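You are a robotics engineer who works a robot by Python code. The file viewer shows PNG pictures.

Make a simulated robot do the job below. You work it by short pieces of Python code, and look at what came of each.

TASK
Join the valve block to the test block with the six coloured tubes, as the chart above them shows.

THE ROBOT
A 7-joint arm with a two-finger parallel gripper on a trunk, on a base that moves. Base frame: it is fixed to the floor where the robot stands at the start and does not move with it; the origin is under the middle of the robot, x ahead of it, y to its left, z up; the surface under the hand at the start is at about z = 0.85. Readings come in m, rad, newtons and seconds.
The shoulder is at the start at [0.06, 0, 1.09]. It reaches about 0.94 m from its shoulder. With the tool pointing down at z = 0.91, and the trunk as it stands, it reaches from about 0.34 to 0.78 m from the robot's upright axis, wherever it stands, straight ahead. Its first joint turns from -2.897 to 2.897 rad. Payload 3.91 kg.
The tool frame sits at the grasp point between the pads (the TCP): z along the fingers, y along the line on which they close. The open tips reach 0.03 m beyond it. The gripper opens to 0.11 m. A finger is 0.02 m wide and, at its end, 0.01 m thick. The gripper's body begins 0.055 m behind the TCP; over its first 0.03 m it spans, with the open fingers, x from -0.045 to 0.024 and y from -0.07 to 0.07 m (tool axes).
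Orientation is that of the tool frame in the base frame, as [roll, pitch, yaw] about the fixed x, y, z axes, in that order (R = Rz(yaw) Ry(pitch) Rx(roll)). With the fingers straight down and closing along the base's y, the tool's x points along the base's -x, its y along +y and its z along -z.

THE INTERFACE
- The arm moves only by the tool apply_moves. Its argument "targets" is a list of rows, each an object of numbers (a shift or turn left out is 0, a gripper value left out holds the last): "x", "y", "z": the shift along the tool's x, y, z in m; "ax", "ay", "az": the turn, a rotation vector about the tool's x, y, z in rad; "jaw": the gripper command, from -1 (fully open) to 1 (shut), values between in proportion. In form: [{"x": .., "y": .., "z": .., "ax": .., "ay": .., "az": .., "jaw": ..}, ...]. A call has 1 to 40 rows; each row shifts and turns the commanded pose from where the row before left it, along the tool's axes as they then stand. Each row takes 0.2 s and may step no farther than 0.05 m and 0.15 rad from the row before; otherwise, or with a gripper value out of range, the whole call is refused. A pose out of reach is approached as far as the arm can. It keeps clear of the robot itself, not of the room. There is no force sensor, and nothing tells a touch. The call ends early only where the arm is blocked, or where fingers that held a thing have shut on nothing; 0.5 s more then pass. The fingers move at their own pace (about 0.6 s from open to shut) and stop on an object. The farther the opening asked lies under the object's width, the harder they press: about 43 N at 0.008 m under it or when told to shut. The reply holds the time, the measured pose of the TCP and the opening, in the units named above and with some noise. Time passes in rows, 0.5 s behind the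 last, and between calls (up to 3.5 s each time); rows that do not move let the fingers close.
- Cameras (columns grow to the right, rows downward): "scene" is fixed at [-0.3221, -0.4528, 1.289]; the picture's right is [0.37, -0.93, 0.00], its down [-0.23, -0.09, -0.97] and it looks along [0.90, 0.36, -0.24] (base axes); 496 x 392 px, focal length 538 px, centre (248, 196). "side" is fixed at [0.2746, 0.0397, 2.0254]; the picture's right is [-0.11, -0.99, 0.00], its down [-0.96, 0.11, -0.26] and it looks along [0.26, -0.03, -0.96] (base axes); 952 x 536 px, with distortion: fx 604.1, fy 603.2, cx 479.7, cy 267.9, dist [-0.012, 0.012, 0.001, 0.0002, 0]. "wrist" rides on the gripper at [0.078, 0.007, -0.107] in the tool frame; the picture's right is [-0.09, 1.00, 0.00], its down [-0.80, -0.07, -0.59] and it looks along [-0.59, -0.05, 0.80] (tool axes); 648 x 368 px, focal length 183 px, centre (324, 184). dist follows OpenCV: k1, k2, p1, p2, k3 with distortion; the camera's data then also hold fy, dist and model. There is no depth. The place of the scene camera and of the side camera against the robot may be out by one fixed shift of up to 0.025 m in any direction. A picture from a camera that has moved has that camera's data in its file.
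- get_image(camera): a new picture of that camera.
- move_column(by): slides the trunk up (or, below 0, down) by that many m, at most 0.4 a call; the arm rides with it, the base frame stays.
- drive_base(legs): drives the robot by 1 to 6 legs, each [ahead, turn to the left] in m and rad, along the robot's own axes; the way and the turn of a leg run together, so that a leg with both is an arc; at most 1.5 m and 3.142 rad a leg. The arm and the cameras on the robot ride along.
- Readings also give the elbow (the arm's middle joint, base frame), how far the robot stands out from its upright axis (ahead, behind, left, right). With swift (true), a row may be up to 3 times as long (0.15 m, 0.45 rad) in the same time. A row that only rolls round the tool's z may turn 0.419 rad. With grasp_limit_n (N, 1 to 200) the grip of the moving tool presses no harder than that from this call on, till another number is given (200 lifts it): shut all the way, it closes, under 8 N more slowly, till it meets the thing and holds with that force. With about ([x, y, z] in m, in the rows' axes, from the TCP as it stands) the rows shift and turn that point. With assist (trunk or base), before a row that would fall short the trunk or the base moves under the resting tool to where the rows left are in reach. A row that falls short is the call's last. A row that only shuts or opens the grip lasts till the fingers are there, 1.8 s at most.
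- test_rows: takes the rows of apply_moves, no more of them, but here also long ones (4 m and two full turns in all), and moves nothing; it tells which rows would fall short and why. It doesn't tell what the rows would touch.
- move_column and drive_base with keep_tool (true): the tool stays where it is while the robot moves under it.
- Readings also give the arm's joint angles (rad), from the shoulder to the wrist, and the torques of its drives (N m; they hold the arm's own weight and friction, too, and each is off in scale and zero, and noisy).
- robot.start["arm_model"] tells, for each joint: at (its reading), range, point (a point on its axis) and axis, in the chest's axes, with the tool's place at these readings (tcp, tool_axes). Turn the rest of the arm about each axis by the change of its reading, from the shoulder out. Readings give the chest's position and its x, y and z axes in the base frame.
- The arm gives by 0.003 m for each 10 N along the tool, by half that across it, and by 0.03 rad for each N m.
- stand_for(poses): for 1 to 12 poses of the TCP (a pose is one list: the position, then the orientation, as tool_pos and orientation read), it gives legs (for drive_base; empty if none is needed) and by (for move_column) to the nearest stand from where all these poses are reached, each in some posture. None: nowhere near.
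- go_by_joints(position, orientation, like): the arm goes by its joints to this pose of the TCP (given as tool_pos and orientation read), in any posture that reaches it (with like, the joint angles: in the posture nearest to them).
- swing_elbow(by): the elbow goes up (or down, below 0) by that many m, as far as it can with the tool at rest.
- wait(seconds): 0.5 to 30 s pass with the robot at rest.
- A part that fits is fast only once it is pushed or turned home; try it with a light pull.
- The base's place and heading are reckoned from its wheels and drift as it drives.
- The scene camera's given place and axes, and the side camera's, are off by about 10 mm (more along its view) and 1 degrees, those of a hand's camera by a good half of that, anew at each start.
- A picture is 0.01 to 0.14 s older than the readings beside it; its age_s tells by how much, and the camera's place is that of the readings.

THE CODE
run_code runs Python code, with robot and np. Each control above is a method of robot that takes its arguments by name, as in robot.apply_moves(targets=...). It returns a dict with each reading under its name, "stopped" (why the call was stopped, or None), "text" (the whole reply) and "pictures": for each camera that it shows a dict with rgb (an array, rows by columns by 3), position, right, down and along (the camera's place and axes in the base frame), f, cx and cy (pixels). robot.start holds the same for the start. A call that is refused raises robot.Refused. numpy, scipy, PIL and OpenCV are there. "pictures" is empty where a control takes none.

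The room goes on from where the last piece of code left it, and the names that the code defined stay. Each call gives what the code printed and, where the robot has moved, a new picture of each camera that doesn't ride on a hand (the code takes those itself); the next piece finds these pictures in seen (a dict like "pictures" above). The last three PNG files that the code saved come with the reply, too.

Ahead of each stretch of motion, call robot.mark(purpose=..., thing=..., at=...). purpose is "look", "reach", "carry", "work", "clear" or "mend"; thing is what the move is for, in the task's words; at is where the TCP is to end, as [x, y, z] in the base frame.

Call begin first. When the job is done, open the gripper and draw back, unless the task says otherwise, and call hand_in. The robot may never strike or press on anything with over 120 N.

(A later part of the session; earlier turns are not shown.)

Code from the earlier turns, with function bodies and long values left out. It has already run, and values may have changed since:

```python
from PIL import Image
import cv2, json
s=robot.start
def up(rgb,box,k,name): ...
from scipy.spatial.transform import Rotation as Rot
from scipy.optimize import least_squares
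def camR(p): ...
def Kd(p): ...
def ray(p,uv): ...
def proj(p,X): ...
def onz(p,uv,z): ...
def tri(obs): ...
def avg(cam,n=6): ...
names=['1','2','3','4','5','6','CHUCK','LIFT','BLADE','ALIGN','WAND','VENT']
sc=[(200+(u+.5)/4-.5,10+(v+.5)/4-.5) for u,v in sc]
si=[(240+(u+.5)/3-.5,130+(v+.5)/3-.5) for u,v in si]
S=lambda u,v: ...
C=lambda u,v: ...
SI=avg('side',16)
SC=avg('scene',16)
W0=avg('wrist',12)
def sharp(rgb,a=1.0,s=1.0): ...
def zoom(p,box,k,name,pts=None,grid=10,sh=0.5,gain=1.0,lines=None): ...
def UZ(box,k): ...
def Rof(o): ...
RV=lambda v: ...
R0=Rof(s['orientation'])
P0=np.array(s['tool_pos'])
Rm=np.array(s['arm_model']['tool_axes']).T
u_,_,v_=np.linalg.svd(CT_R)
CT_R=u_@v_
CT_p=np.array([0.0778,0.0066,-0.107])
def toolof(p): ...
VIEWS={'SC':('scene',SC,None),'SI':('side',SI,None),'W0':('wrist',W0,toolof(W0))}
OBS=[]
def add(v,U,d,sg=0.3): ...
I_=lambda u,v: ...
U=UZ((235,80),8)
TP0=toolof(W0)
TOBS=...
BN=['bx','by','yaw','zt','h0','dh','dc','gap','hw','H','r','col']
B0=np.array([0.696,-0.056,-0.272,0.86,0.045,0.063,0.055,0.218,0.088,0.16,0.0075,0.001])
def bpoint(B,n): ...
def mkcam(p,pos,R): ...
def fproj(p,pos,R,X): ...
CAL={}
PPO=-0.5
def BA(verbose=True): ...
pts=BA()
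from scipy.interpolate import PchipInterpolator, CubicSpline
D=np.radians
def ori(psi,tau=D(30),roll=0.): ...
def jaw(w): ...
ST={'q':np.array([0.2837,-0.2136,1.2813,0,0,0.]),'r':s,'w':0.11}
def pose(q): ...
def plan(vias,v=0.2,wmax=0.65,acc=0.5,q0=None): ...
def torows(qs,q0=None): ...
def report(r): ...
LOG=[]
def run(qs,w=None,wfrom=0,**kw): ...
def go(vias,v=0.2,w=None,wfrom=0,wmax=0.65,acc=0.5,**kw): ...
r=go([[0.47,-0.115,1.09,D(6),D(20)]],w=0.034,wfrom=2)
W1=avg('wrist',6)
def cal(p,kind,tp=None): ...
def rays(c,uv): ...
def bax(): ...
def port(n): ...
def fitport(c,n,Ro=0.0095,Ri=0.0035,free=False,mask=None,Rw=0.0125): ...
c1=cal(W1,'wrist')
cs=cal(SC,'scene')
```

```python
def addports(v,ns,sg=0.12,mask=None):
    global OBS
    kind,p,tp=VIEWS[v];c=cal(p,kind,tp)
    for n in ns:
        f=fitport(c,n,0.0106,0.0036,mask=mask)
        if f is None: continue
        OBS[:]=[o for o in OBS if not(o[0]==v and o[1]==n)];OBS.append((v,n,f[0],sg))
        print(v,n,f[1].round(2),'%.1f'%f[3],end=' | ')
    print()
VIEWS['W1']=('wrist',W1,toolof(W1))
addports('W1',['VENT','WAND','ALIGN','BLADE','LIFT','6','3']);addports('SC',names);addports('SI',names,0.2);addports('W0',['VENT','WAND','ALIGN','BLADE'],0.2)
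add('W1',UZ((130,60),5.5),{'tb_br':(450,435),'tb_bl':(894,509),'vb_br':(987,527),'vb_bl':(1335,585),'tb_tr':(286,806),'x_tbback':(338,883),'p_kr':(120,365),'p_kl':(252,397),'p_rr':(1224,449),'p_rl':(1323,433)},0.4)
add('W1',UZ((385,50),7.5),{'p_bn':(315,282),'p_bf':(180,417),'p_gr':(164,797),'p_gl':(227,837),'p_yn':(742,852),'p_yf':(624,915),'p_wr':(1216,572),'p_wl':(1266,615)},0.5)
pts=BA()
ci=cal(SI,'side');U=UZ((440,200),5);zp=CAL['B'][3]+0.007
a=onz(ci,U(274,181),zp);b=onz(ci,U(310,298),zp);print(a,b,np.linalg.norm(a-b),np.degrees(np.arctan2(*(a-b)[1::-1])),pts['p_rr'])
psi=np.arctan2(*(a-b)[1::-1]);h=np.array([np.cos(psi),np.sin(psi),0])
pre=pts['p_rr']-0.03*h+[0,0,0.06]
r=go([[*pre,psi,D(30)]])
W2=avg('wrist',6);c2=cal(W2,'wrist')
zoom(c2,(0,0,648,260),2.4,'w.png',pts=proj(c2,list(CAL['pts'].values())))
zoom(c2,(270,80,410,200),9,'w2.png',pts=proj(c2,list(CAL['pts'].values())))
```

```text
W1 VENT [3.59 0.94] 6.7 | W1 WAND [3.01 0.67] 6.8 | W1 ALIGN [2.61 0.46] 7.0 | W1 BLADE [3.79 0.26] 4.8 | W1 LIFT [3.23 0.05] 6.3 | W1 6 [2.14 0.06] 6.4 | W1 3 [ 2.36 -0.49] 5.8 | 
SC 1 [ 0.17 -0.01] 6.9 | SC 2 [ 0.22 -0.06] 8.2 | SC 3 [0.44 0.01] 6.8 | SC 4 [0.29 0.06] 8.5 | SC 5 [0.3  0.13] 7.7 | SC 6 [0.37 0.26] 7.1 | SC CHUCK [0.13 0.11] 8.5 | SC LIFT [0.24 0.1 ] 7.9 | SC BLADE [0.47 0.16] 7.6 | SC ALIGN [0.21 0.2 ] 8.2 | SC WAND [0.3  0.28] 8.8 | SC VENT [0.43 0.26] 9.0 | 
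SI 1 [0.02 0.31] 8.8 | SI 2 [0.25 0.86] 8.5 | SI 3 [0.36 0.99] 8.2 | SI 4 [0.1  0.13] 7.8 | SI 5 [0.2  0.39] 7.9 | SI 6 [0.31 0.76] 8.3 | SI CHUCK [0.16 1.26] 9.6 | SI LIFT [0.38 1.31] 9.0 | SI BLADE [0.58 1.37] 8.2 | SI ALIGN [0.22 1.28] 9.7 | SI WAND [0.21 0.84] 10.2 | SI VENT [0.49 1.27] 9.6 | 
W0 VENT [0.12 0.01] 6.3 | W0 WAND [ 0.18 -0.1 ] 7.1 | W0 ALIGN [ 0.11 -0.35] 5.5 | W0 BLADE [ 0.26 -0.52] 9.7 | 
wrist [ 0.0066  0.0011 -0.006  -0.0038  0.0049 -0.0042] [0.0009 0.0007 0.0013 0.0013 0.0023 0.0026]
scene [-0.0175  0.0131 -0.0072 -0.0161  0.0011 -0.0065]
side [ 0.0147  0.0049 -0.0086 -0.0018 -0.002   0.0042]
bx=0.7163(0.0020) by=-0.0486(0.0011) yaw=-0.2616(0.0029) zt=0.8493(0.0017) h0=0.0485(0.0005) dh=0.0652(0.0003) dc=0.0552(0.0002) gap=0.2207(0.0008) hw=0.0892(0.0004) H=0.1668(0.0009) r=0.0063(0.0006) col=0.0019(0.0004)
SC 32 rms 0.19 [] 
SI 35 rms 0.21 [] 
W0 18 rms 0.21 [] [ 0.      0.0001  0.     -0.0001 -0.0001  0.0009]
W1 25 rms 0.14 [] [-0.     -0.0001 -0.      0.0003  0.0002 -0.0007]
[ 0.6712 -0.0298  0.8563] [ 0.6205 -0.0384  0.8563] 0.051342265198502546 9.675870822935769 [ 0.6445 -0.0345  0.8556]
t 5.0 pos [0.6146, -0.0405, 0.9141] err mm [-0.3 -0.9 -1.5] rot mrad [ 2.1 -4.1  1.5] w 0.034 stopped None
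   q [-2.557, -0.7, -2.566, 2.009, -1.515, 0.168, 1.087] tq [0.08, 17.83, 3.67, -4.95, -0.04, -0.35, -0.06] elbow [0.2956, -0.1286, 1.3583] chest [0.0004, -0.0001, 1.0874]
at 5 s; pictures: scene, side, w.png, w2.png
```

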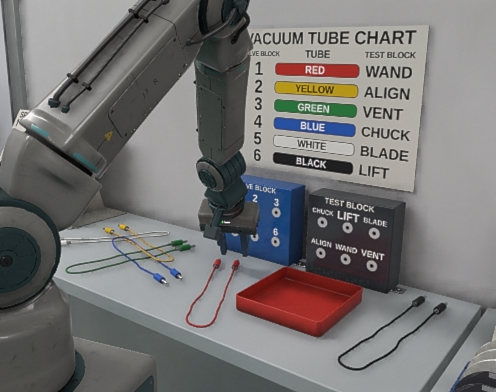

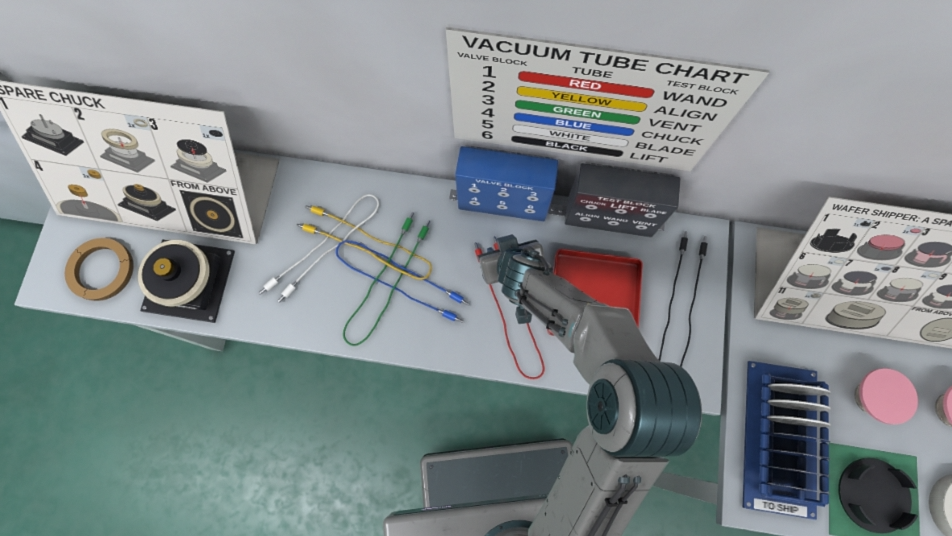

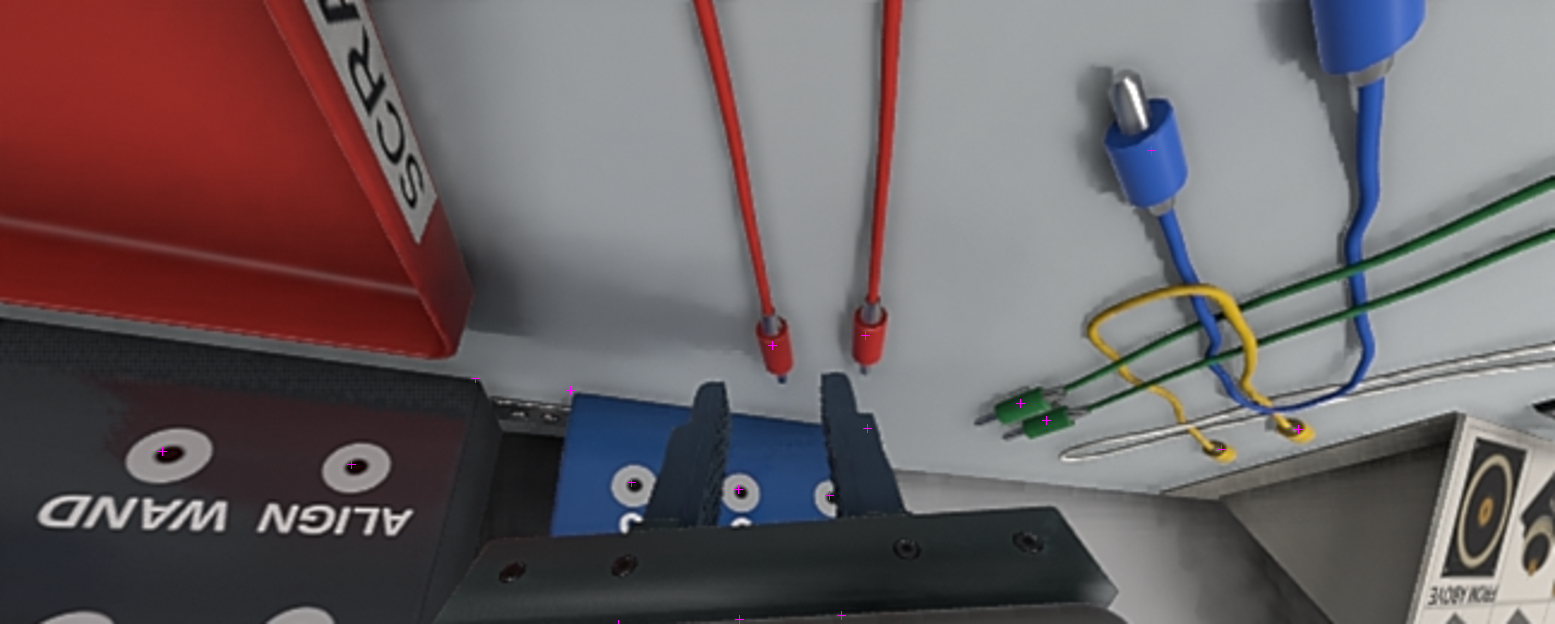

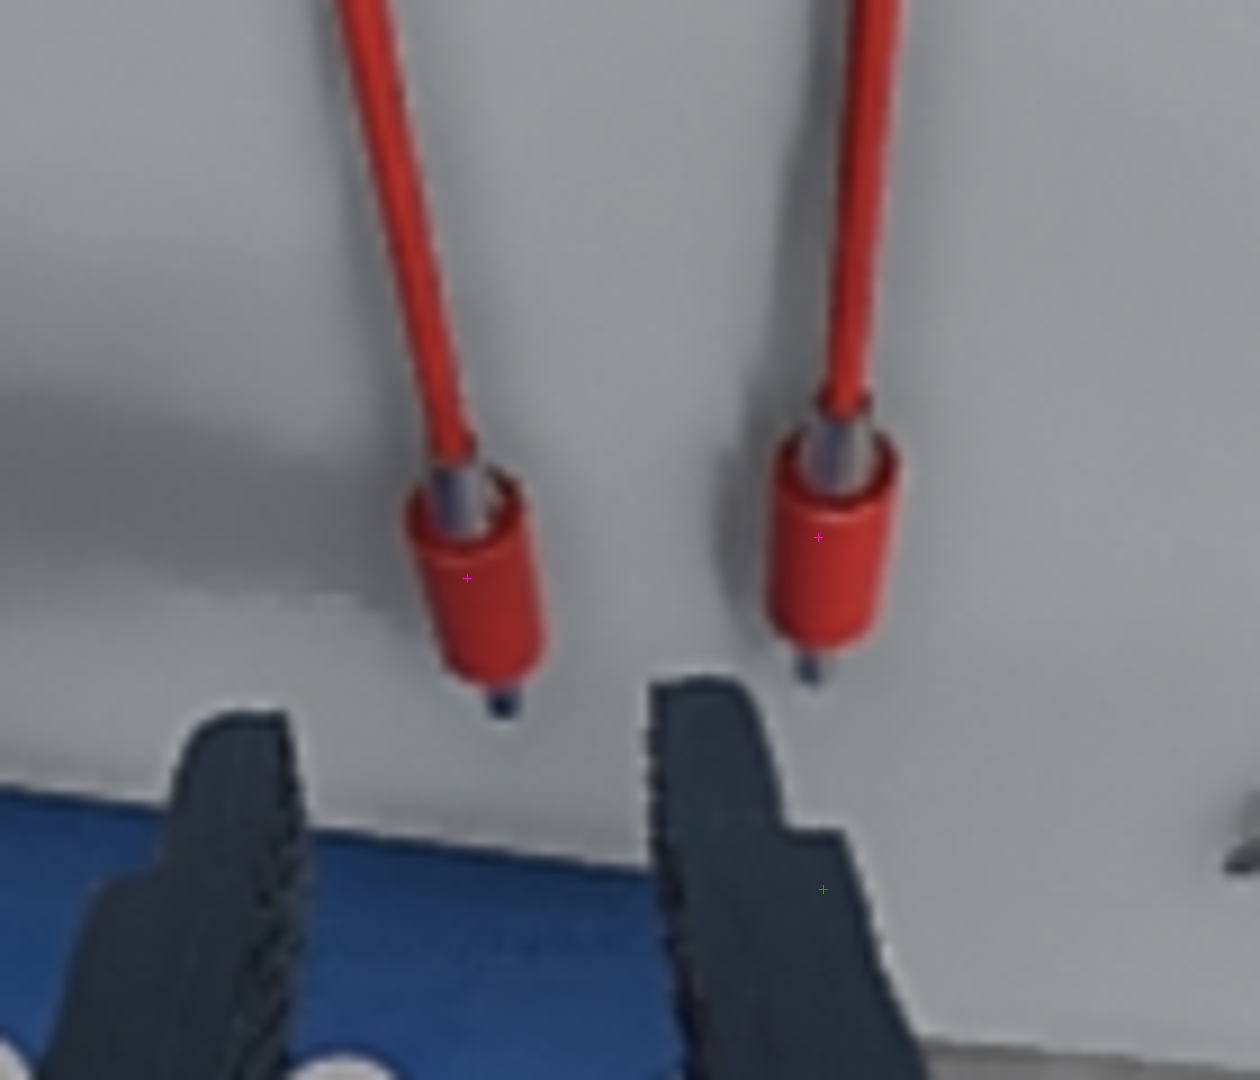

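```python
VIEWS['W2']=('wrist',W2,toolof(W2))
m=np.ones((368,648),bool);m[:,271:303]=False
addports('W2',['WAND','ALIGN']);addports('W2',['6','5'],0.2,mask=m)
add('W2',UZ((0,0),2.4),{'tb_bl':(478,380),'vb_br':(573,393),'p_gr':(1021,405),'p_gl':(1047,422)},0.5)
pts=BA()
DIM=dict(r=0.007,L=0.025,rp=0.003,Lp=0.016,rf=0.0035,Lf=0.010,rt=0.002)
def axis(psi,pit=0.): return np.array([np.cos(psi)*np.cos(pit),np.sin(psi)*np.cos(pit),np.sin(pit)])
def parts(d):
    h=d['L']/2
    return [(-h,h,d['r']),(h,h+d['Lp']-d['rp'],d['rp']),(-h-d['Lf'],-h,d['rf']),(-h-d['Lf']-0.02,-h-d['Lf'],d['rt'])]
def frame(a):
    l=np.cross([0,0,1.],a);l/=np.linalg.norm(l);return np.array([a,l,np.cross(a,l)]).T
def cast(o,d,X,a,dim):
    F=frame(a);o=(o-X)@F;d=d@F;T=np.full(d.shape[:2],np.inf);ID=np.full(d.shape[:2],-1)
    A=d[...,1]**2+d[...,2]**2;B=o[1]*d[...,1]+o[2]*d[...,2]
    for i,(x0,x1,r) in enumerate(parts(dim)):
        ds=B*B-A*(o[1]**2+o[2]**2-r*r);t=(-B-np.sqrt(np.maximum(ds,0)))/A;x=o[0]+t*d[...,0]
        k=(ds>0)&(x>x0)&(x<x1)&(t<T);T[k]=t[k];ID[k]=i
        t=((x0 if o[0]<x0 else x1)-o[0])/d[...,0];k=((o[1]+t*d[...,1])**2+(o[2]+t*d[...,2])**2<r*r)&(t<T)&(t>0);T[k]=t[k];ID[k]=4 if i==0 else i
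    oc=o-[dim['L']/2+dim['Lp']-dim['rp'],0,0];b=d@oc;ds=b*b-(oc@oc-dim['rp']**2);t=-b-np.sqrt(np.maximum(ds,0));k=(ds>0)&(t<T);T[k]=t[k];ID[k]=1
    T[ID<0]=0;return ID,np.arctan2(o[1]+T*d[...,1],o[2]+T*d[...,2])
def outline(c,X,a,dim=None):
    dim=dim or DIM;F=frame(a);t=np.linspace(0,2*np.pi,33);out=[]
    for i,(x0,x1,r) in enumerate(parts(dim)[:3]):
        rings=[(x0,r),(x1,r)]+([(x1+r*np.sin(q),r*np.cos(q)) for q in(.4,.8,1.2,1.57)] if i==1 else [])
        q=np.vstack([proj(c,X+np.c_[0*t+x,rr*np.cos(t),rr*np.sin(t)]@F.T) for x,rr in rings])
        hl=cv2.convexHull(q.astype(np.float32))[:,0];out.append(np.vstack([hl,hl[:1]]))
    return out
def fingerpoly(c,P,R,w):
    out=[]
    for sg in(-1,1):
        for (z0,z1,th) in((0.008,0.03,0.0105),(-0.06,0.008,0.016)):
            q=proj(c,[P+R@np.array([x,sg*(w/2+y),z]) for x in(-.01,.01) for y in(0,th) for z in(z0,z1)])
            hl=cv2.convexHull(q.astype(np.float32))[:,0];out.append(np.vstack([hl,hl[:1]]))
    return out
def polymask(c,polys,dil):
    m=np.zeros(c['rgb'].shape[:2],np.uint8)
    for q in polys: cv2.fillConvexPoly(m,np.round(q*16).astype(np.int32),1,shift=4)
    return cv2.dilate(m,cv2.getStructuringElement(cv2.MORPH_ELLIPSE,(2*dil+1,2*dil+1)))>0 if dil else m>0
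class Patch:
    def __init__(s,c,X,a,excl=None,dil=3,k=4):
        m=polymask(c,outline(c,X,a),dil);vs,us=np.nonzero(m);H,W=m.shape
        u0,u1,v0,v1=max(us.min()-2,0),min(us.max()+3,W),max(vs.min()-2,0),min(vs.max()+3,H)
        if excl is not None: m&=~excl
        s.m=m[v0:v1,u0:u1];s.img=np.asarray(c['rgb'],float)[v0:v1,u0:u1][s.m];s.k=k;s.sz=(int(u1-u0),int(v1-v0));s.o=np.array(c['position'])
        uu,vv=np.meshgrid(u0+(np.arange((u1-u0)*k)+.5)/k-.5,v0+(np.arange((v1-v0)*k)+.5)/k-.5)
        rs=np.random.RandomState(0);uu=uu+(rs.rand(*uu.shape)-.5)/k;vv=vv+(rs.rand(*uu.shape)-.5)/k
        s.d=rays(c,np.dstack([uu,vv]));s.u=(uu-uu.mean())/20;s.v=(vv-vv.mean())/20
    def res(s,X,a,dim):
        ID,th=cast(s.o,s.d,X,a,dim);bg=ID<0;Bs=[bg,bg*s.u,bg*s.v,bg*s.u*s.v,bg*s.v*s.v,ID==3,ID==4]
        cs,sn,c2_,s2_=np.cos(th),np.sin(th),np.cos(2*th),np.sin(2*th)
        for i in range(3):
            k=ID==i;Bs+=[k,k*cs,k*sn]+([k*c2_,k*s2_] if i==0 else [])
        M=np.array([cv2.resize(cv2.GaussianBlur(b.astype(np.float32),(0,0),0.42*s.k),s.sz,interpolation=cv2.INTER_AREA)[s.m] for b in Bs],float).T
        co=np.linalg.solve(M.T@M+0.05*np.eye(M.shape[1]),M.T@(s.img-s.img.mean(0)));return ((M@co+s.img.mean(0)-s.img)/10).ravel()
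def gn(f,x,step,it=12):
    x=np.array(x,float);step=np.array(step,float);cost=lambda r:np.sqrt(1+r*r).sum();r=f(x)
    for _ in range(it):
        J=np.array([(f(x+e)-f(x-e))/2 for e in np.diag(step)]).T;w=1/np.sqrt(1+r*r)
        dx=-np.linalg.solve((J.T*w)@J+1e-6*np.eye(len(x)),(J.T*w)@r)*step
        cand=[(cost(q),g,q) for g in(2,1,.4) for q in[f(x+g*dx)]];cb,g,q=min(cand,key=lambda t:t[0])
        if cb>=cost(r): break
        x=x+g*dx;r=q
        if np.abs(g*dx/step).max()<0.05: break
    return x,np.sqrt((r*r).mean())*10
def vcam(v):
    p=VIEWS[v][1];q=mkcam(p,*CAL['cams'][v]);q['cx']=p['cx']+PPO;q['cy']=p['cy']+PPO;return q
def sheet(ims,name):
    W=sum(i.width for i in ims)+6*len(ims);H=max(i.height for i in ims);o=Image.new('RGB',(W,H));x=0
    for i in ims: o.paste(i,(x,0));x+=i.width+6
    o.save(name)
def showplug(c,X,a,dim=None,size=500,pad=8,extra=[]):
    ol=outline(c,X,a,dim);q=np.vstack(ol);ce=(q.min(0)+q.max(0))/2;hw=int((q.max(0)-q.min(0)).max()/2+pad)
    return zoom(c,(ce[0]-hw,ce[1]-hw,ce[0]+hw,ce[1]+hw),size/(2*hw),None,lines=ol+extra,sh=0)
for nm,ps in(('p_bf',D(-122)),('p_rr',D(10)),('p_rl',D(10))):
    X=pts[nm];x=np.r_[X,ps,0,0.007,0.025,0.003,0.016,0.0035,0.01];cams=[vcam(v) for v in('W2','W1','SI','SC')]
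    mk=lambda x:dict(r=x[5],L=x[6],rp=x[7],Lp=x[8],rf=x[9],Lf=x[10],rt=0.002)
    for it in range(2):
        Ps=[Patch(c,x[:3],axis(x[3],x[4]),dil=4-it) for c in cams]
        x,e=gn(lambda x:np.concatenate([p.res(x[:3],axis(x[3],x[4]),mk(x)) for p in Ps]),x,[3e-4]*3+[.015]*2+[2e-4,5e-4]*3)
    print(nm,x[:3],np.degrees(x[3:5]),x[5:]*1000,e)
    sheet([showplug(c,x[:3],axis(x[3],x[4]),mk(x),390) for c in cams],nm+'.png')
```

```text
W2 WAND [2.32 1.  ] 7.0 | W2 ALIGN [2.09 1.05] 7.9 | 
W2 6 [1.58 1.15] 7.5 | W2 5 [1.45 1.22] 6.0 | 
wrist [ 0.0075  0.0011 -0.0063 -0.0037  0.0017 -0.0068] [0.0008 0.0007 0.0013 0.001  0.0019 0.0019]
scene [-0.018   0.0108 -0.0085 -0.0164 -0.0016 -0.0037]
side [ 0.0135  0.0055 -0.0063 -0.002  -0.0031  0.0065]
bx=0.7172(0.0014) by=-0.0473(0.0008) yaw=-0.2596(0.0022) zt=0.8502(0.0011) h0=0.0485(0.0004) dh=0.0652(0.0002) dc=0.0553(0.0001) gap=0.2211(0.0004) hw=0.0893(0.0003) H=0.1668(0.0007) r=0.0059(0.0005) col=0.0019(0.0004)
SC 32 rms 0.19 [] 
SI 35 rms 0.22 [] 
W0 18 rms 0.21 [] [-0.      0.0001  0.     -0.0003  0.0003  0.0007]
W1 25 rms 0.16 [] [ 0.0003  0.0002  0.0001  0.0007 -0.0005 -0.0001]
W2 8 rms 0.19 [] [-0.0002 -0.0003 -0.0002 -0.0001  0.0003 -0.0004]
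p_bf [0.5548 0.0604 0.8546] [-126.4211   -1.8174] [ 6.6063 24.7767  1.9948 13.5042  5.2806 10.3778] 12.51199442704873
p_rr [ 0.6448 -0.0334  0.8547] [13.2323  2.0721] [ 6.7042 24.2785  3.171  15.6086  3.53    9.9312] 7.853737569571656
p_rl [0.6355 0.0056 0.8549] [12.9906  1.4927] [ 6.6703 24.9396  3.526  15.6475  3.9264 10.4488] 8.225589116848504
at 5 s; pictures: p_bf.png, p_rr.png, p_rl.png
```

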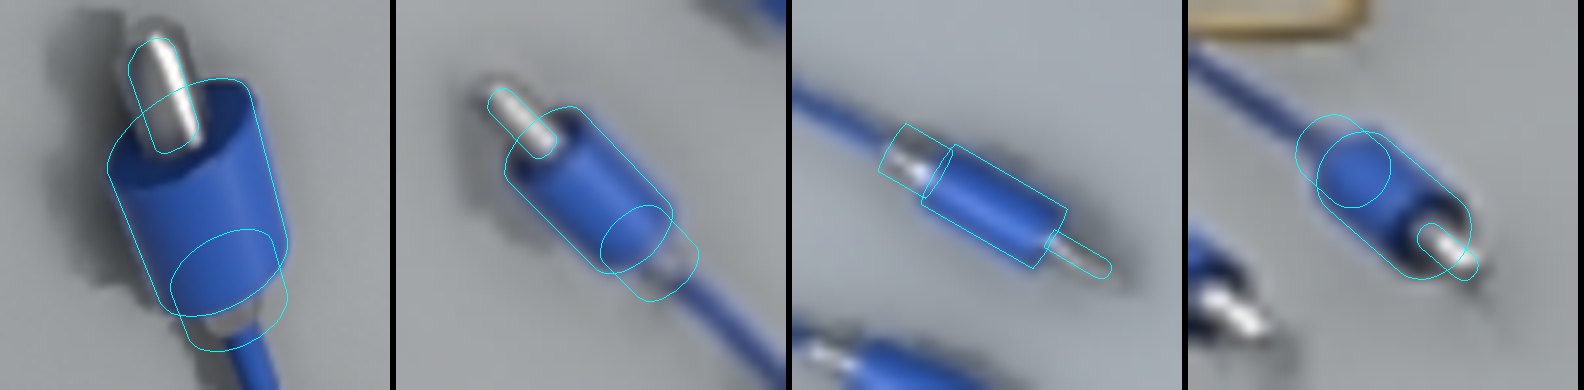

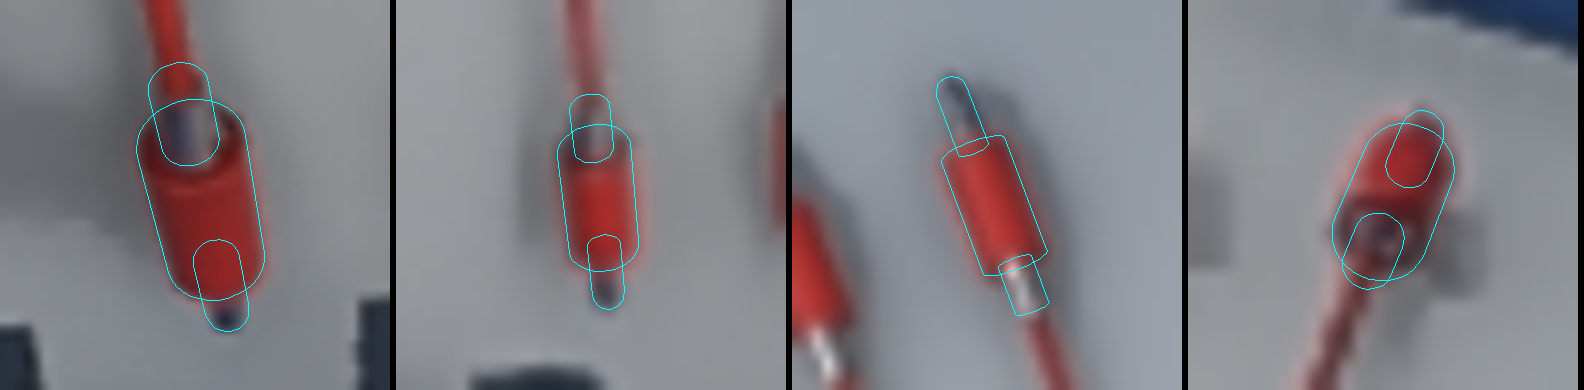

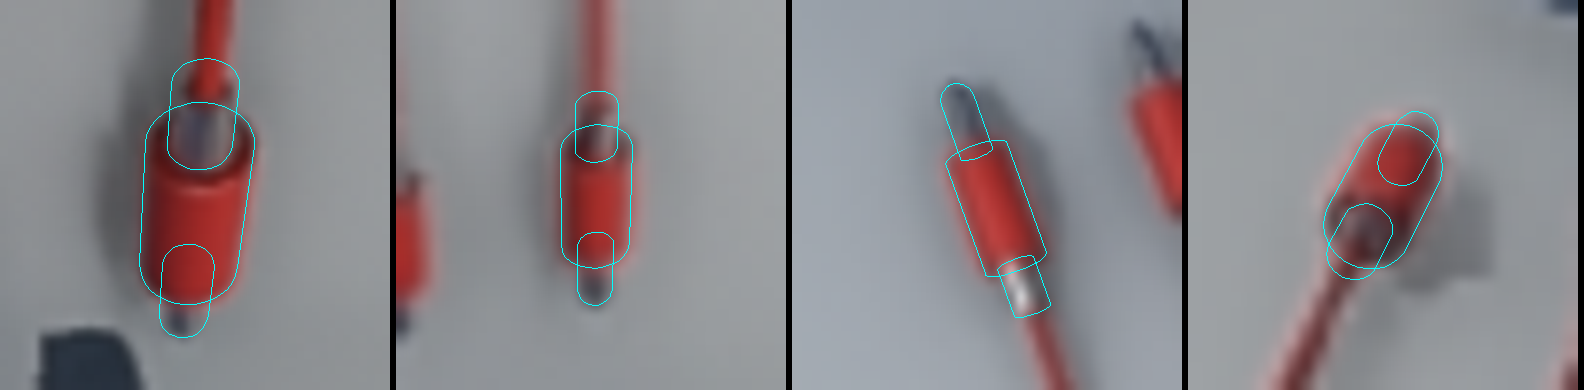

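```python
DIM.update(r=0.0066,L=0.0245,rp=0.003,Lp=0.016,rf=0.0035,Lf=0.010,rt=0.002)
GA,GH=0.014,0.0257
Xp=np.array([0.6448,-0.0334,0.8549]);psi=D(12.3)
tgt=Xp-GA*axis(psi)+[0,0,GH]
robot.mark(purpose='reach',thing='red tube',at=tgt.tolist())
r=go([[*(tgt+[0.0003,0.0006,0.0015]),psi,D(30)]],v=0.08)
W3=avg('wrist',6);c3=cal(W3,'wrist')
def fitlying(c,X,psi,w=None,z=None,extra=None,it=3):
    z=X[2] if z is None else z
    ex=polymask(c,fingerpoly(c,*c['tp'],w),2) if w else None
    if extra is not None: ex=extra if ex is None else ex|extra
    x=np.r_[X[:2],psi]
    for i in range(it):
        p=Patch(c,np.r_[x[:2],z],axis(x[2]),ex,dil=2+it-i);x,e=gn(lambda x:p.res(np.r_[x[:2],z],axis(x[2]),DIM),x,[3e-4,3e-4,.015])
    return np.r_[x[:2],z],x[2],e
X3,ps3,e=fitlying(c3,Xp,psi,0.034);print(X3,np.degrees(ps3),e,c3['tp'][0],tgt)
c2=cal(W2,'wrist');print(fitlying(c2,Xp,psi,0.034))
showplug(c3,X3,axis(ps3),size=1000,pad=25,extra=fingerpoly(c3,*c3['tp'],0.034)).save('w.png')
zoom(avg('scene',4),(195,215,285,290),12,'scene.png')
```

```text
t 6.3 pos [0.6319, -0.0358, 0.8818] err mm [ 0.5 -0.  -0.3] rot mrad [ 1.4 -0.1 -5.3] w 0.034 stopped None
   q [-2.456, -0.876, -2.405, 1.941, -1.688, 0.297, 1.112] tq [0.46, 18.83, 5.6, -4.69, -0.15, -0.24, -0.06] elbow [0.3184, -0.1793, 1.3107] chest [0.0011, 0.0005, 1.0905]
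[ 0.6452 -0.0341  0.8549] 12.67321552525419 10.583205088865991 [ 0.6332 -0.036   0.882 ] [ 0.6311 -0.0364  0.8806]
(array([ 0.6454, -0.0331,  0.8549]), np.float64(0.22236546246015676), np.float64(6.805272747499154))
at 6 s; pictures: scene, side, w.png, scene.png
```

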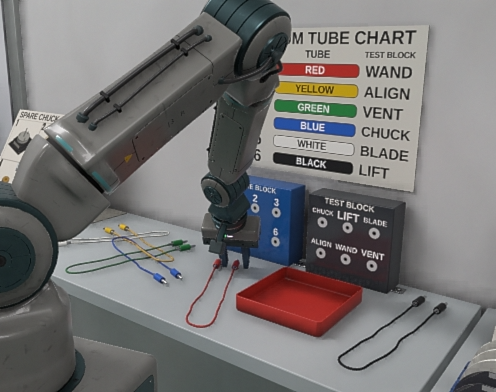

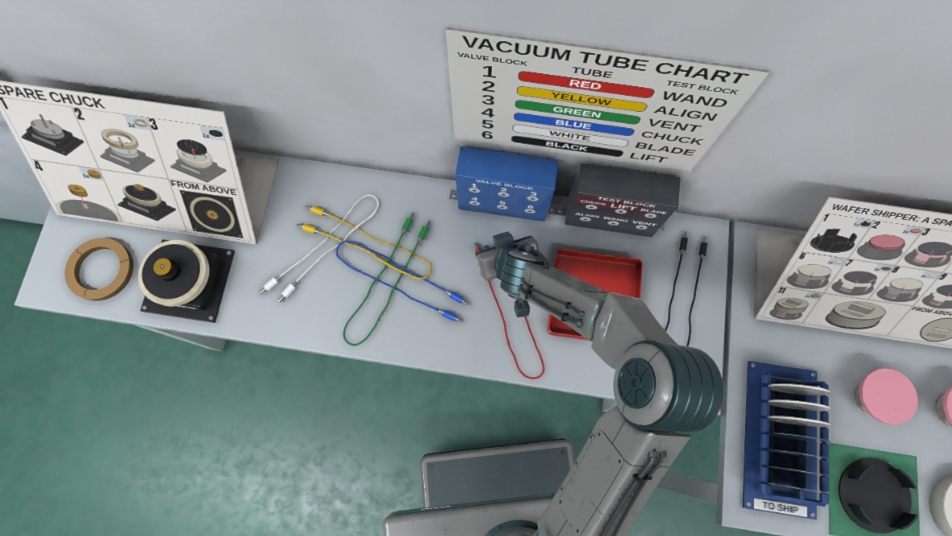

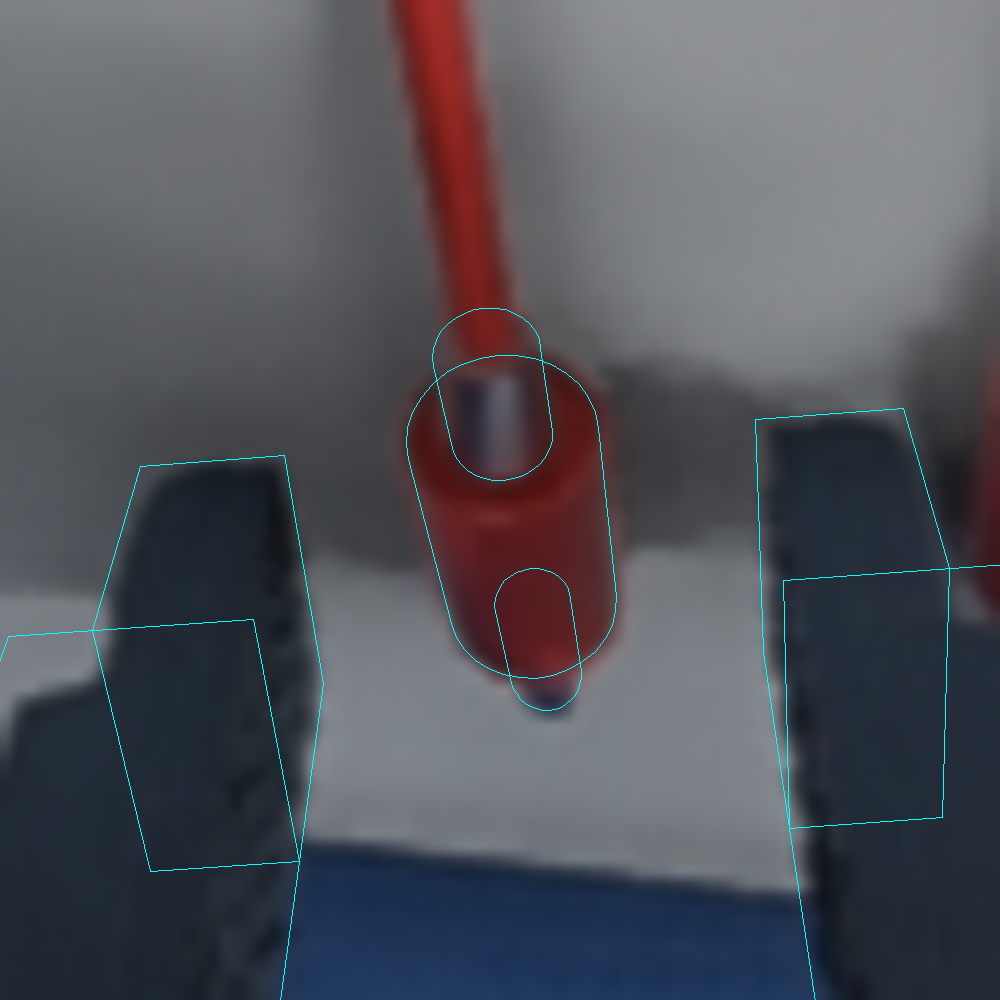

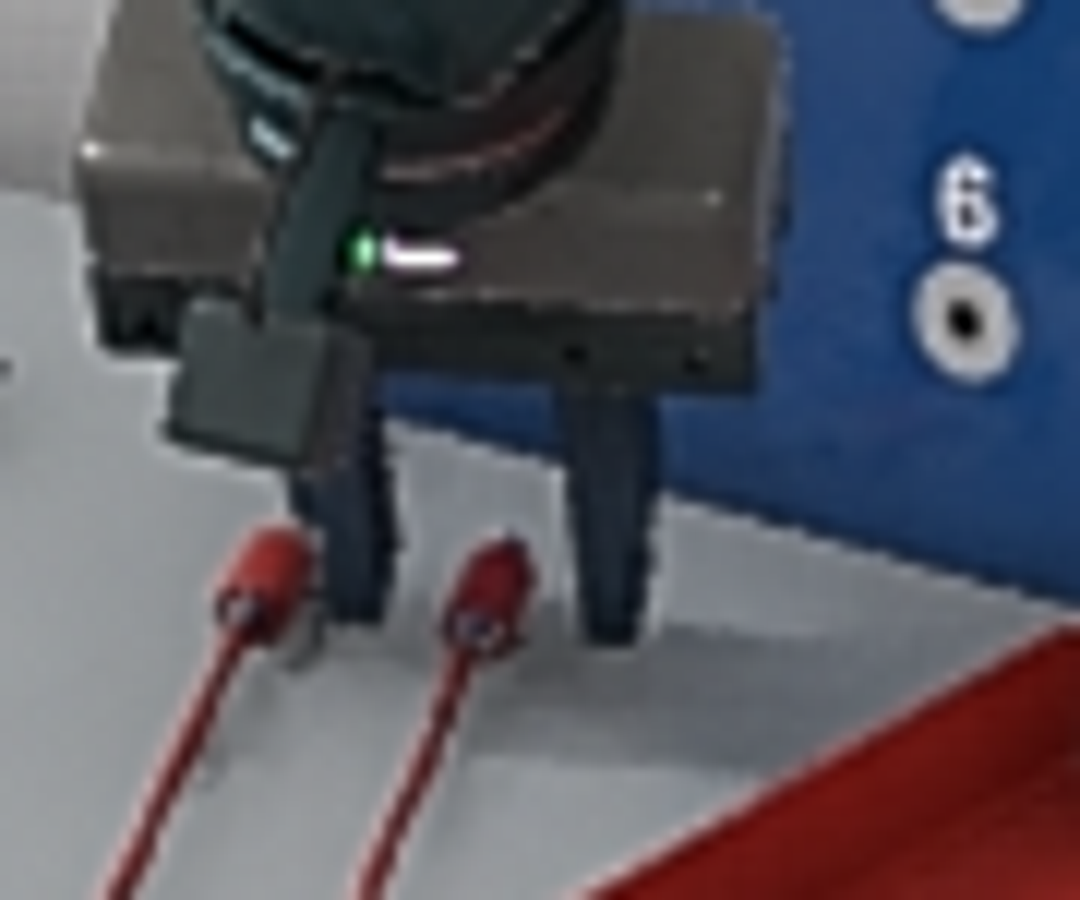

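```python
def grip(dq=None):
    qs=[ST['q']+np.r_[dq,np.zeros(6-len(dq))]] if dq is not None else []
    qs.append(qs[-1] if qs else ST['q'].copy())
    return run(qs,w=0.0,wfrom=len(qs)-1)
r=grip([-0.0015,-0.0008,-0.0013])
W4=avg('wrist',6);c4=cal(W4,'wrist');print(c4['tp'][0])
nn,lf,Z=bax();YAW=CAL['B'][2]
TIP=GA+DIM['L']/2+DIM['Lp']
pre=port('WAND')-nn*(TIP+0.022)+Z*GH
if 0.009<r['width']<0.015:
    robot.mark(purpose='carry',thing='red tube',at=pre.tolist())
    q=ST['q']
    r=go([[q[0]-0.005,q[1]-0.008,q[2]+0.045,D(8),D(30)],[*(pre+lf*0.11-nn*0.012+Z*0.03),D(-6),D(30)],[*pre,YAW,D(30)]],v=0.16)
    W5=avg('wrist',6);c5=cal(W5,'wrist');print(c5['tp'][0])
    zoom(c5,(0,0,648,260),2.4,'w.png',pts=proj(c5,[port(n) for n in names]))
    sheet([zoom(c,(295,135,355,205),12,None,pts=proj(c,[port('WAND')])) for c in(c4,c5)],'w2.png')
```

```text
t 7.0 pos [0.6293, -0.0356, 0.8801] err mm [-0.6  1.  -0.7] rot mrad [-0.4 -0.5 -6.4] w 0.012 stopped None
   q [-2.429, -0.895, -2.372, 1.948, -1.714, 0.325, 1.117] tq [-0.3, 18.04, 5.88, -3.62, 0.01, -0.46, -0.02] elbow [0.3134, -0.1854, 1.3073] chest [0.001, 0.0005, 1.0909]
[ 0.6294 -0.0357  0.8815]
t 9.7 pos [0.5989, -0.2452, 0.9243] err mm [ 0.5 -0.7 -0.1] rot mrad [ 1.  -1.7 -3.2] w 0.012 stopped None
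   q [-2.005, -0.899, -2.213, 1.887, -1.539, 0.492, 1.021] tq [0.1, 18.75, 6.44, -4.77, -0.25, -0.32, -0.02] elbow [0.2168, -0.2702, 1.3088] chest [-0.0001, -0.0004, 1.0901]
[ 0.5997 -0.2436  0.9246]
at 10 s; pictures: scene, side, w.png, w2.png
```

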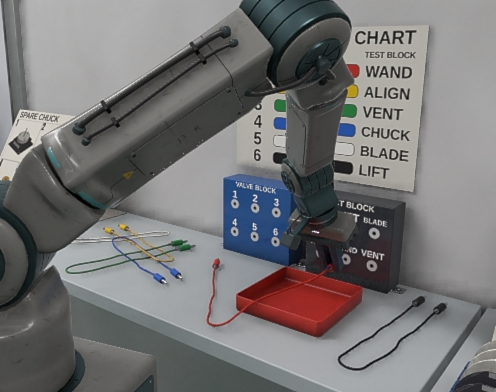

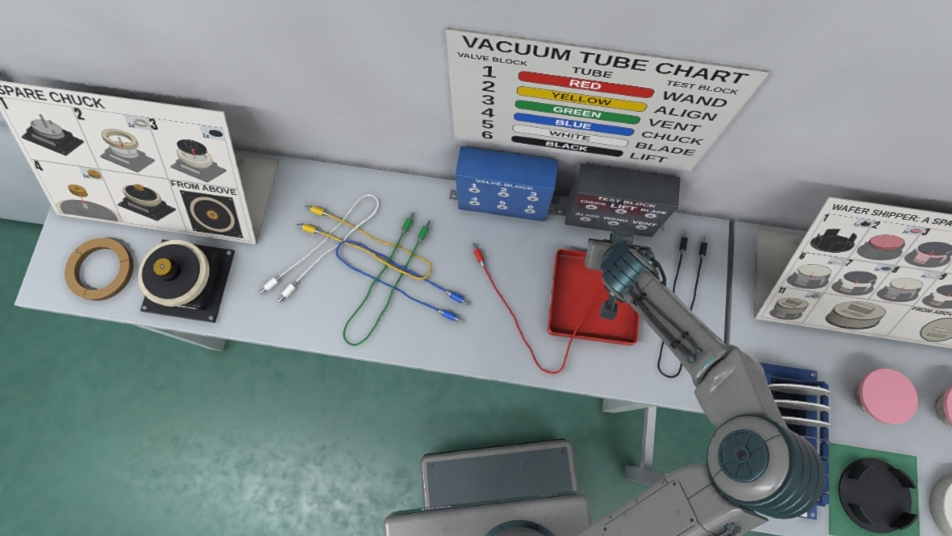

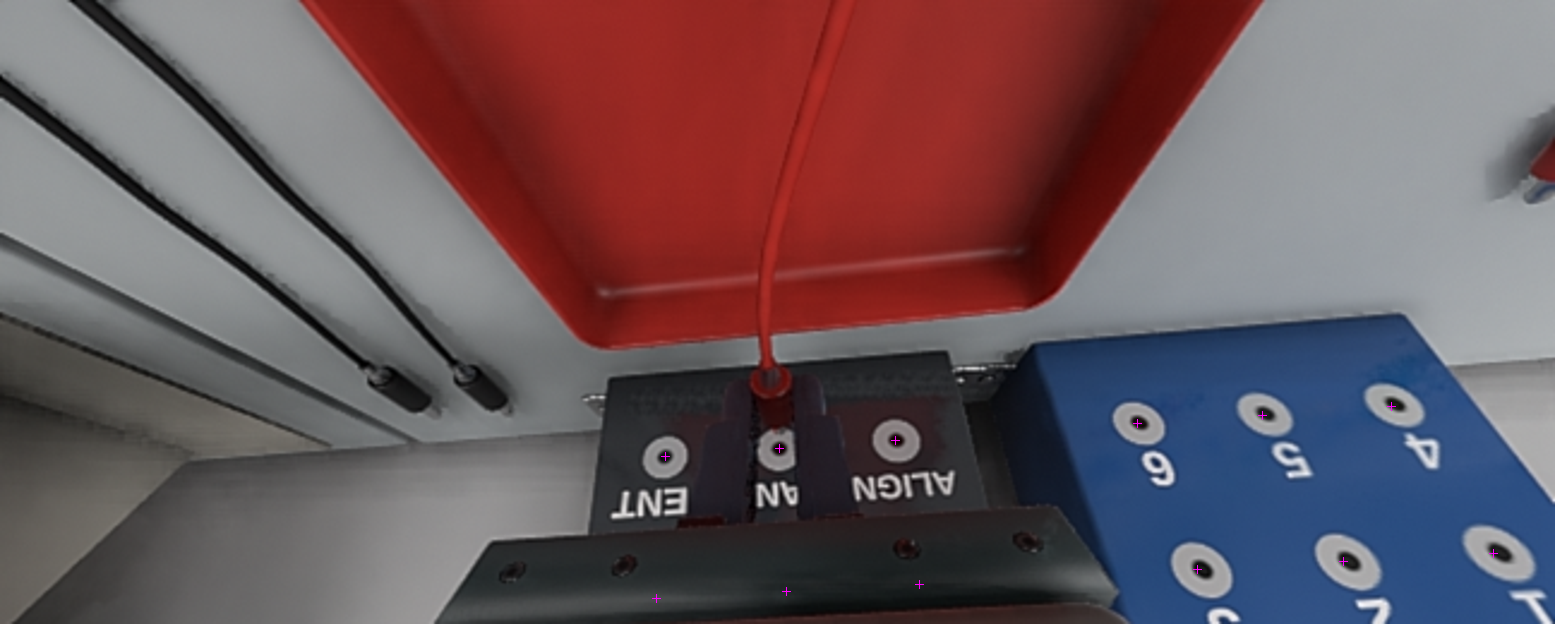

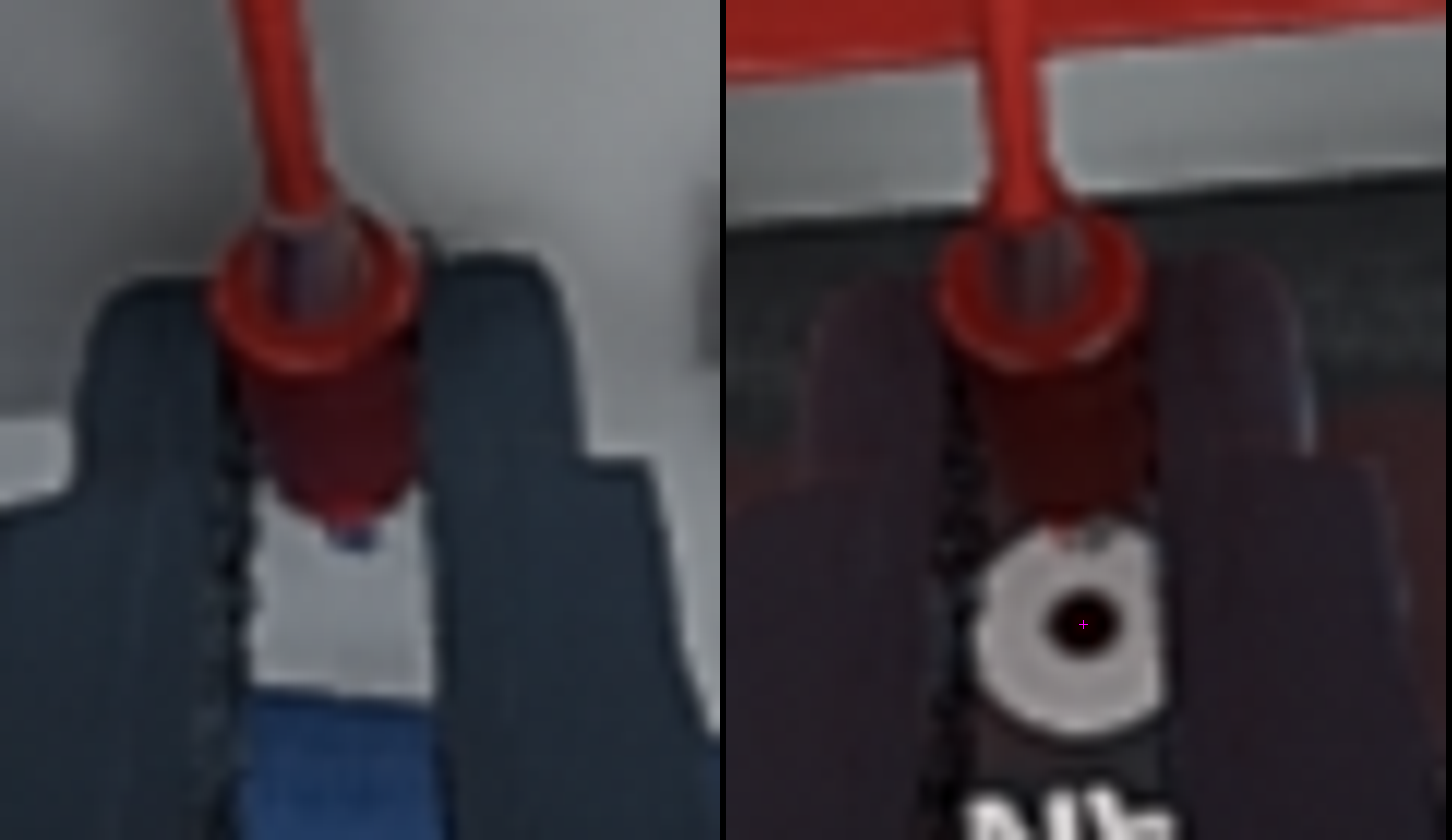

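```python
def tpmean(p,r):
    P,R=toolof(p);R2=Rof(r['orientation'])
    return (P+np.array(r['tool_pos']))/2,Rot.from_matrix([R,R2]).mean().as_matrix()
for i,(v,p) in enumerate(zip(['W1','W2','W3','W4','W5'],[W1,W2,W3,W4,W5])):
    r_=LOG[i][1];P,R=toolof(p);print(v,R.T@(P-r_['tool_pos'])*1000,Rot.from_matrix(R.T@Rof(r_['orientation'])).as_rotvec()*1000)
    p['tp']=tpmean(p,r_)
    if v in('W1','W2','W5'): VIEWS[v]=('wrist',p,p['tp'])
VIEWS['W0']=('wrist',W0,tpmean(W0,s))
addports('W5',['VENT','ALIGN','1','2','3','4','5','6'])
add('W5',UZ((0,0),2.4),{'p_kr':(403,392),'p_kl':(484,391)},0.7)
add('W5',UZ((0,0),2.4),{'tb_br':(609,379),'tb_bl':(947,351),'vb_br':(1030,344),'vb_bl':(1405,313)},0.6)
pts=BA()
class HPatch(Patch):
    def res(s,X,a,dim):
        ID,th=cast(s.o,s.d,X,a,dim);ID[s.occ]=-1;bg=(ID<0);fg=bg&s.fing;bg=bg&~s.fing
        Bs=[bg&~s.low,(bg&~s.low)*s.v,(bg&~s.low)*s.v**2,(bg&~s.low)*s.u,bg&s.low,bg&s.ring,fg,fg*s.u,fg*s.v,ID==3,ID==4]
        cs,sn,c2_,s2_=np.cos(th),np.sin(th),np.cos(2*th),np.sin(2*th)
        for i in range(3):
            k=ID==i;Bs+=[k,k*cs,k*sn]+([k*s.v] if i==0 else [])
        M=np.array([cv2.resize(cv2.GaussianBlur(b.astype(np.float32),(0,0),0.42*s.k),s.sz,interpolation=cv2.INTER_AREA)[s.m] for b in Bs],float).T
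        co=np.linalg.solve(M.T@M+0.05*np.eye(M.shape[1]),M.T@(s.img-s.img.mean(0)));return ((M@co+s.img.mean(0)-s.img)/10).ravel()
def heldfit(p,cw=None,pn=None,h=0.0257,w=0.0132,x0=None,tau=D(30),sp=1.0):
    R=ori(0,tau);c=cal(p,'wrist',(np.zeros(3),R));x=np.array([GA,0,-h,0,0] if x0 is None else x0,float)
    for it in range(2):
        pa=HPatch(c,x[:3],axis(x[3],x[4]),dil=3);o=pa.o@R;d=pa.d@R
        def box(lo,hi):
            t1=(np.array(lo)-o)/d;t2=(np.array(hi)-o)/d;return np.minimum(t1,t2).max(2)<np.maximum(t1,t2).min(2)
        pa.fing=box([-.009,w/2,-.06],[.009,w/2+.01,.0295])|box([-.009,-w/2-.01,-.06],[.009,-w/2,.0295]);pa.occ=np.zeros_like(pa.fing);pa.low=pa.v>0;pa.ring=np.zeros_like(pa.fing)
        if cw is not None:
            dw=pa.d@camR(c)@camR(cw).T;X=port(pn);Pt=cw['position']+dw*(((X-cw['position'])@nn)/(dw@nn))[...,None]-X;rr=np.linalg.norm(Pt,axis=2);pa.ring=(rr<.0106)&(rr>.0036)
        f=lambda x:np.r_[pa.res(x[:3],axis(x[3],x[4]),DIM),np.repeat([(x[2]+h)/0.001,x[3]/D(1.5),x[4]/D(4*sp)],40)]
        x,e=gn(f,x,[3e-4]*3+[.015]*2)
    return x,e,c
nn,lf,Z=bax();YAW=CAL['B'][2]
xa,e,ca=heldfit(W4);print(xa[:3]*1000,np.degrees(xa[3:]),e)
cw=vcam('W5');xb,e,cb=heldfit(W5,cw,'WAND');print(xb[:3]*1000,np.degrees(xb[3:]),e)
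def tipoff(cw,x,pn,tau=D(30)):
    R=camR(cw)@CAL['wR'].T;P=cw['position']-R@CAL['wp'];G=R@ori(0,tau).T;a=G@axis(x[3],x[4]);tip=P+G@x[:3]+a*(DIM['L']/2+DIM['Lp'])
    return np.array([nn,lf,Z])@(tip-port(pn)),np.array([a@lf,a[2]]),P
for x in(xa,xb): print(tipoff(cw,x,'WAND'))
def bright(c,g=1.6):
    q=dict(c);q['rgb']=255*(np.asarray(c['rgb'],float)/255)**(1/g);return q
sheet([showplug(bright(c),x[:3],axis(x[3],x[4]),size=700) for c,x in((ca,xa),(cb,xb))],'w.png')
```

```text
W1 [-1.1047 -0.0691  1.0251] [-0.7272 -0.3102 -0.2215]
W2 [-2.8111  1.0702  0.5932] [-1.8892  0.2842  0.1025]
W3 [-1.1439 -0.4269  0.4861] [-1.5442  1.3549  1.8207]
W4 [-0.7694 -0.0736 -1.1783] [-1.0219  0.8502  2.9633]
W5 [-0.4444  1.707  -0.0773] [-0.3845  0.7122  1.792 ]
W5 VENT [-1.27 -0.22] 8.4 | W5 ALIGN [-0.61 -0.44] 8.5 | W5 2 [ 0.77 -0.21] 9.6 | W5 3 [ 0.56 -0.1 ] 8.0 | W5 4 [ 0.61 -0.74] 8.7 | W5 5 [ 0.26 -0.71] 6.7 | W5 6 [ 0.07 -0.58] 8.7 | 
wrist [ 0.0072  0.001  -0.0068 -0.0037  0.0051 -0.0048] [0.0006 0.0006 0.001  0.0008 0.0012 0.0013]
scene [-0.0192  0.0118 -0.0077 -0.0162 -0.0004 -0.0053]
side [ 0.0131  0.0046 -0.0067 -0.0015 -0.0024  0.0051]
bx=0.7157(0.0010) by=-0.0483(0.0007) yaw=-0.2612(0.0016) zt=0.8501(0.0009) h0=0.0484(0.0003) dh=0.0653(0.0001) dc=0.0553(0.0001) gap=0.2209(0.0003) hw=0.0893(0.0002) H=0.1669(0.0006) r=0.0060(0.0004) col=0.0017(0.0003)
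SC 32 rms 0.19 [] 
SI 35 rms 0.21 [] 
W0 18 rms 0.21 [] [ 0.      0.0001  0.0001 -0.0002 -0.0002  0.0008]
W1 25 rms 0.16 [] [ 0.0002  0.0001  0.      0.0004 -0.0005 -0.0003]
W2 8 rms 0.20 [] [-0.0002 -0.0001  0.0001 -0.0004 -0.     -0.0003]
W5 13 rms 0.31 [] [-0.0001  0.     -0.0003  0.0008  0.0006  0.    ]
[ 12.8396  -0.2578 -25.2396] [ 0.5865 -0.0993] 7.647584660705774
[ 13.3801  -0.1418 -25.4685] [ 0.4798 -0.1683] 9.057671809722796
(array([-0.0208,  0.0014,  0.0004]), array([ 0.0093, -0.0007]), array([ 0.5992, -0.2444,  0.9241]))
(array([-0.0203,  0.0015,  0.0001]), array([ 0.0075, -0.002 ]), array([ 0.5992, -0.2444,  0.9241]))
at 10 s; pictures: w.png
```

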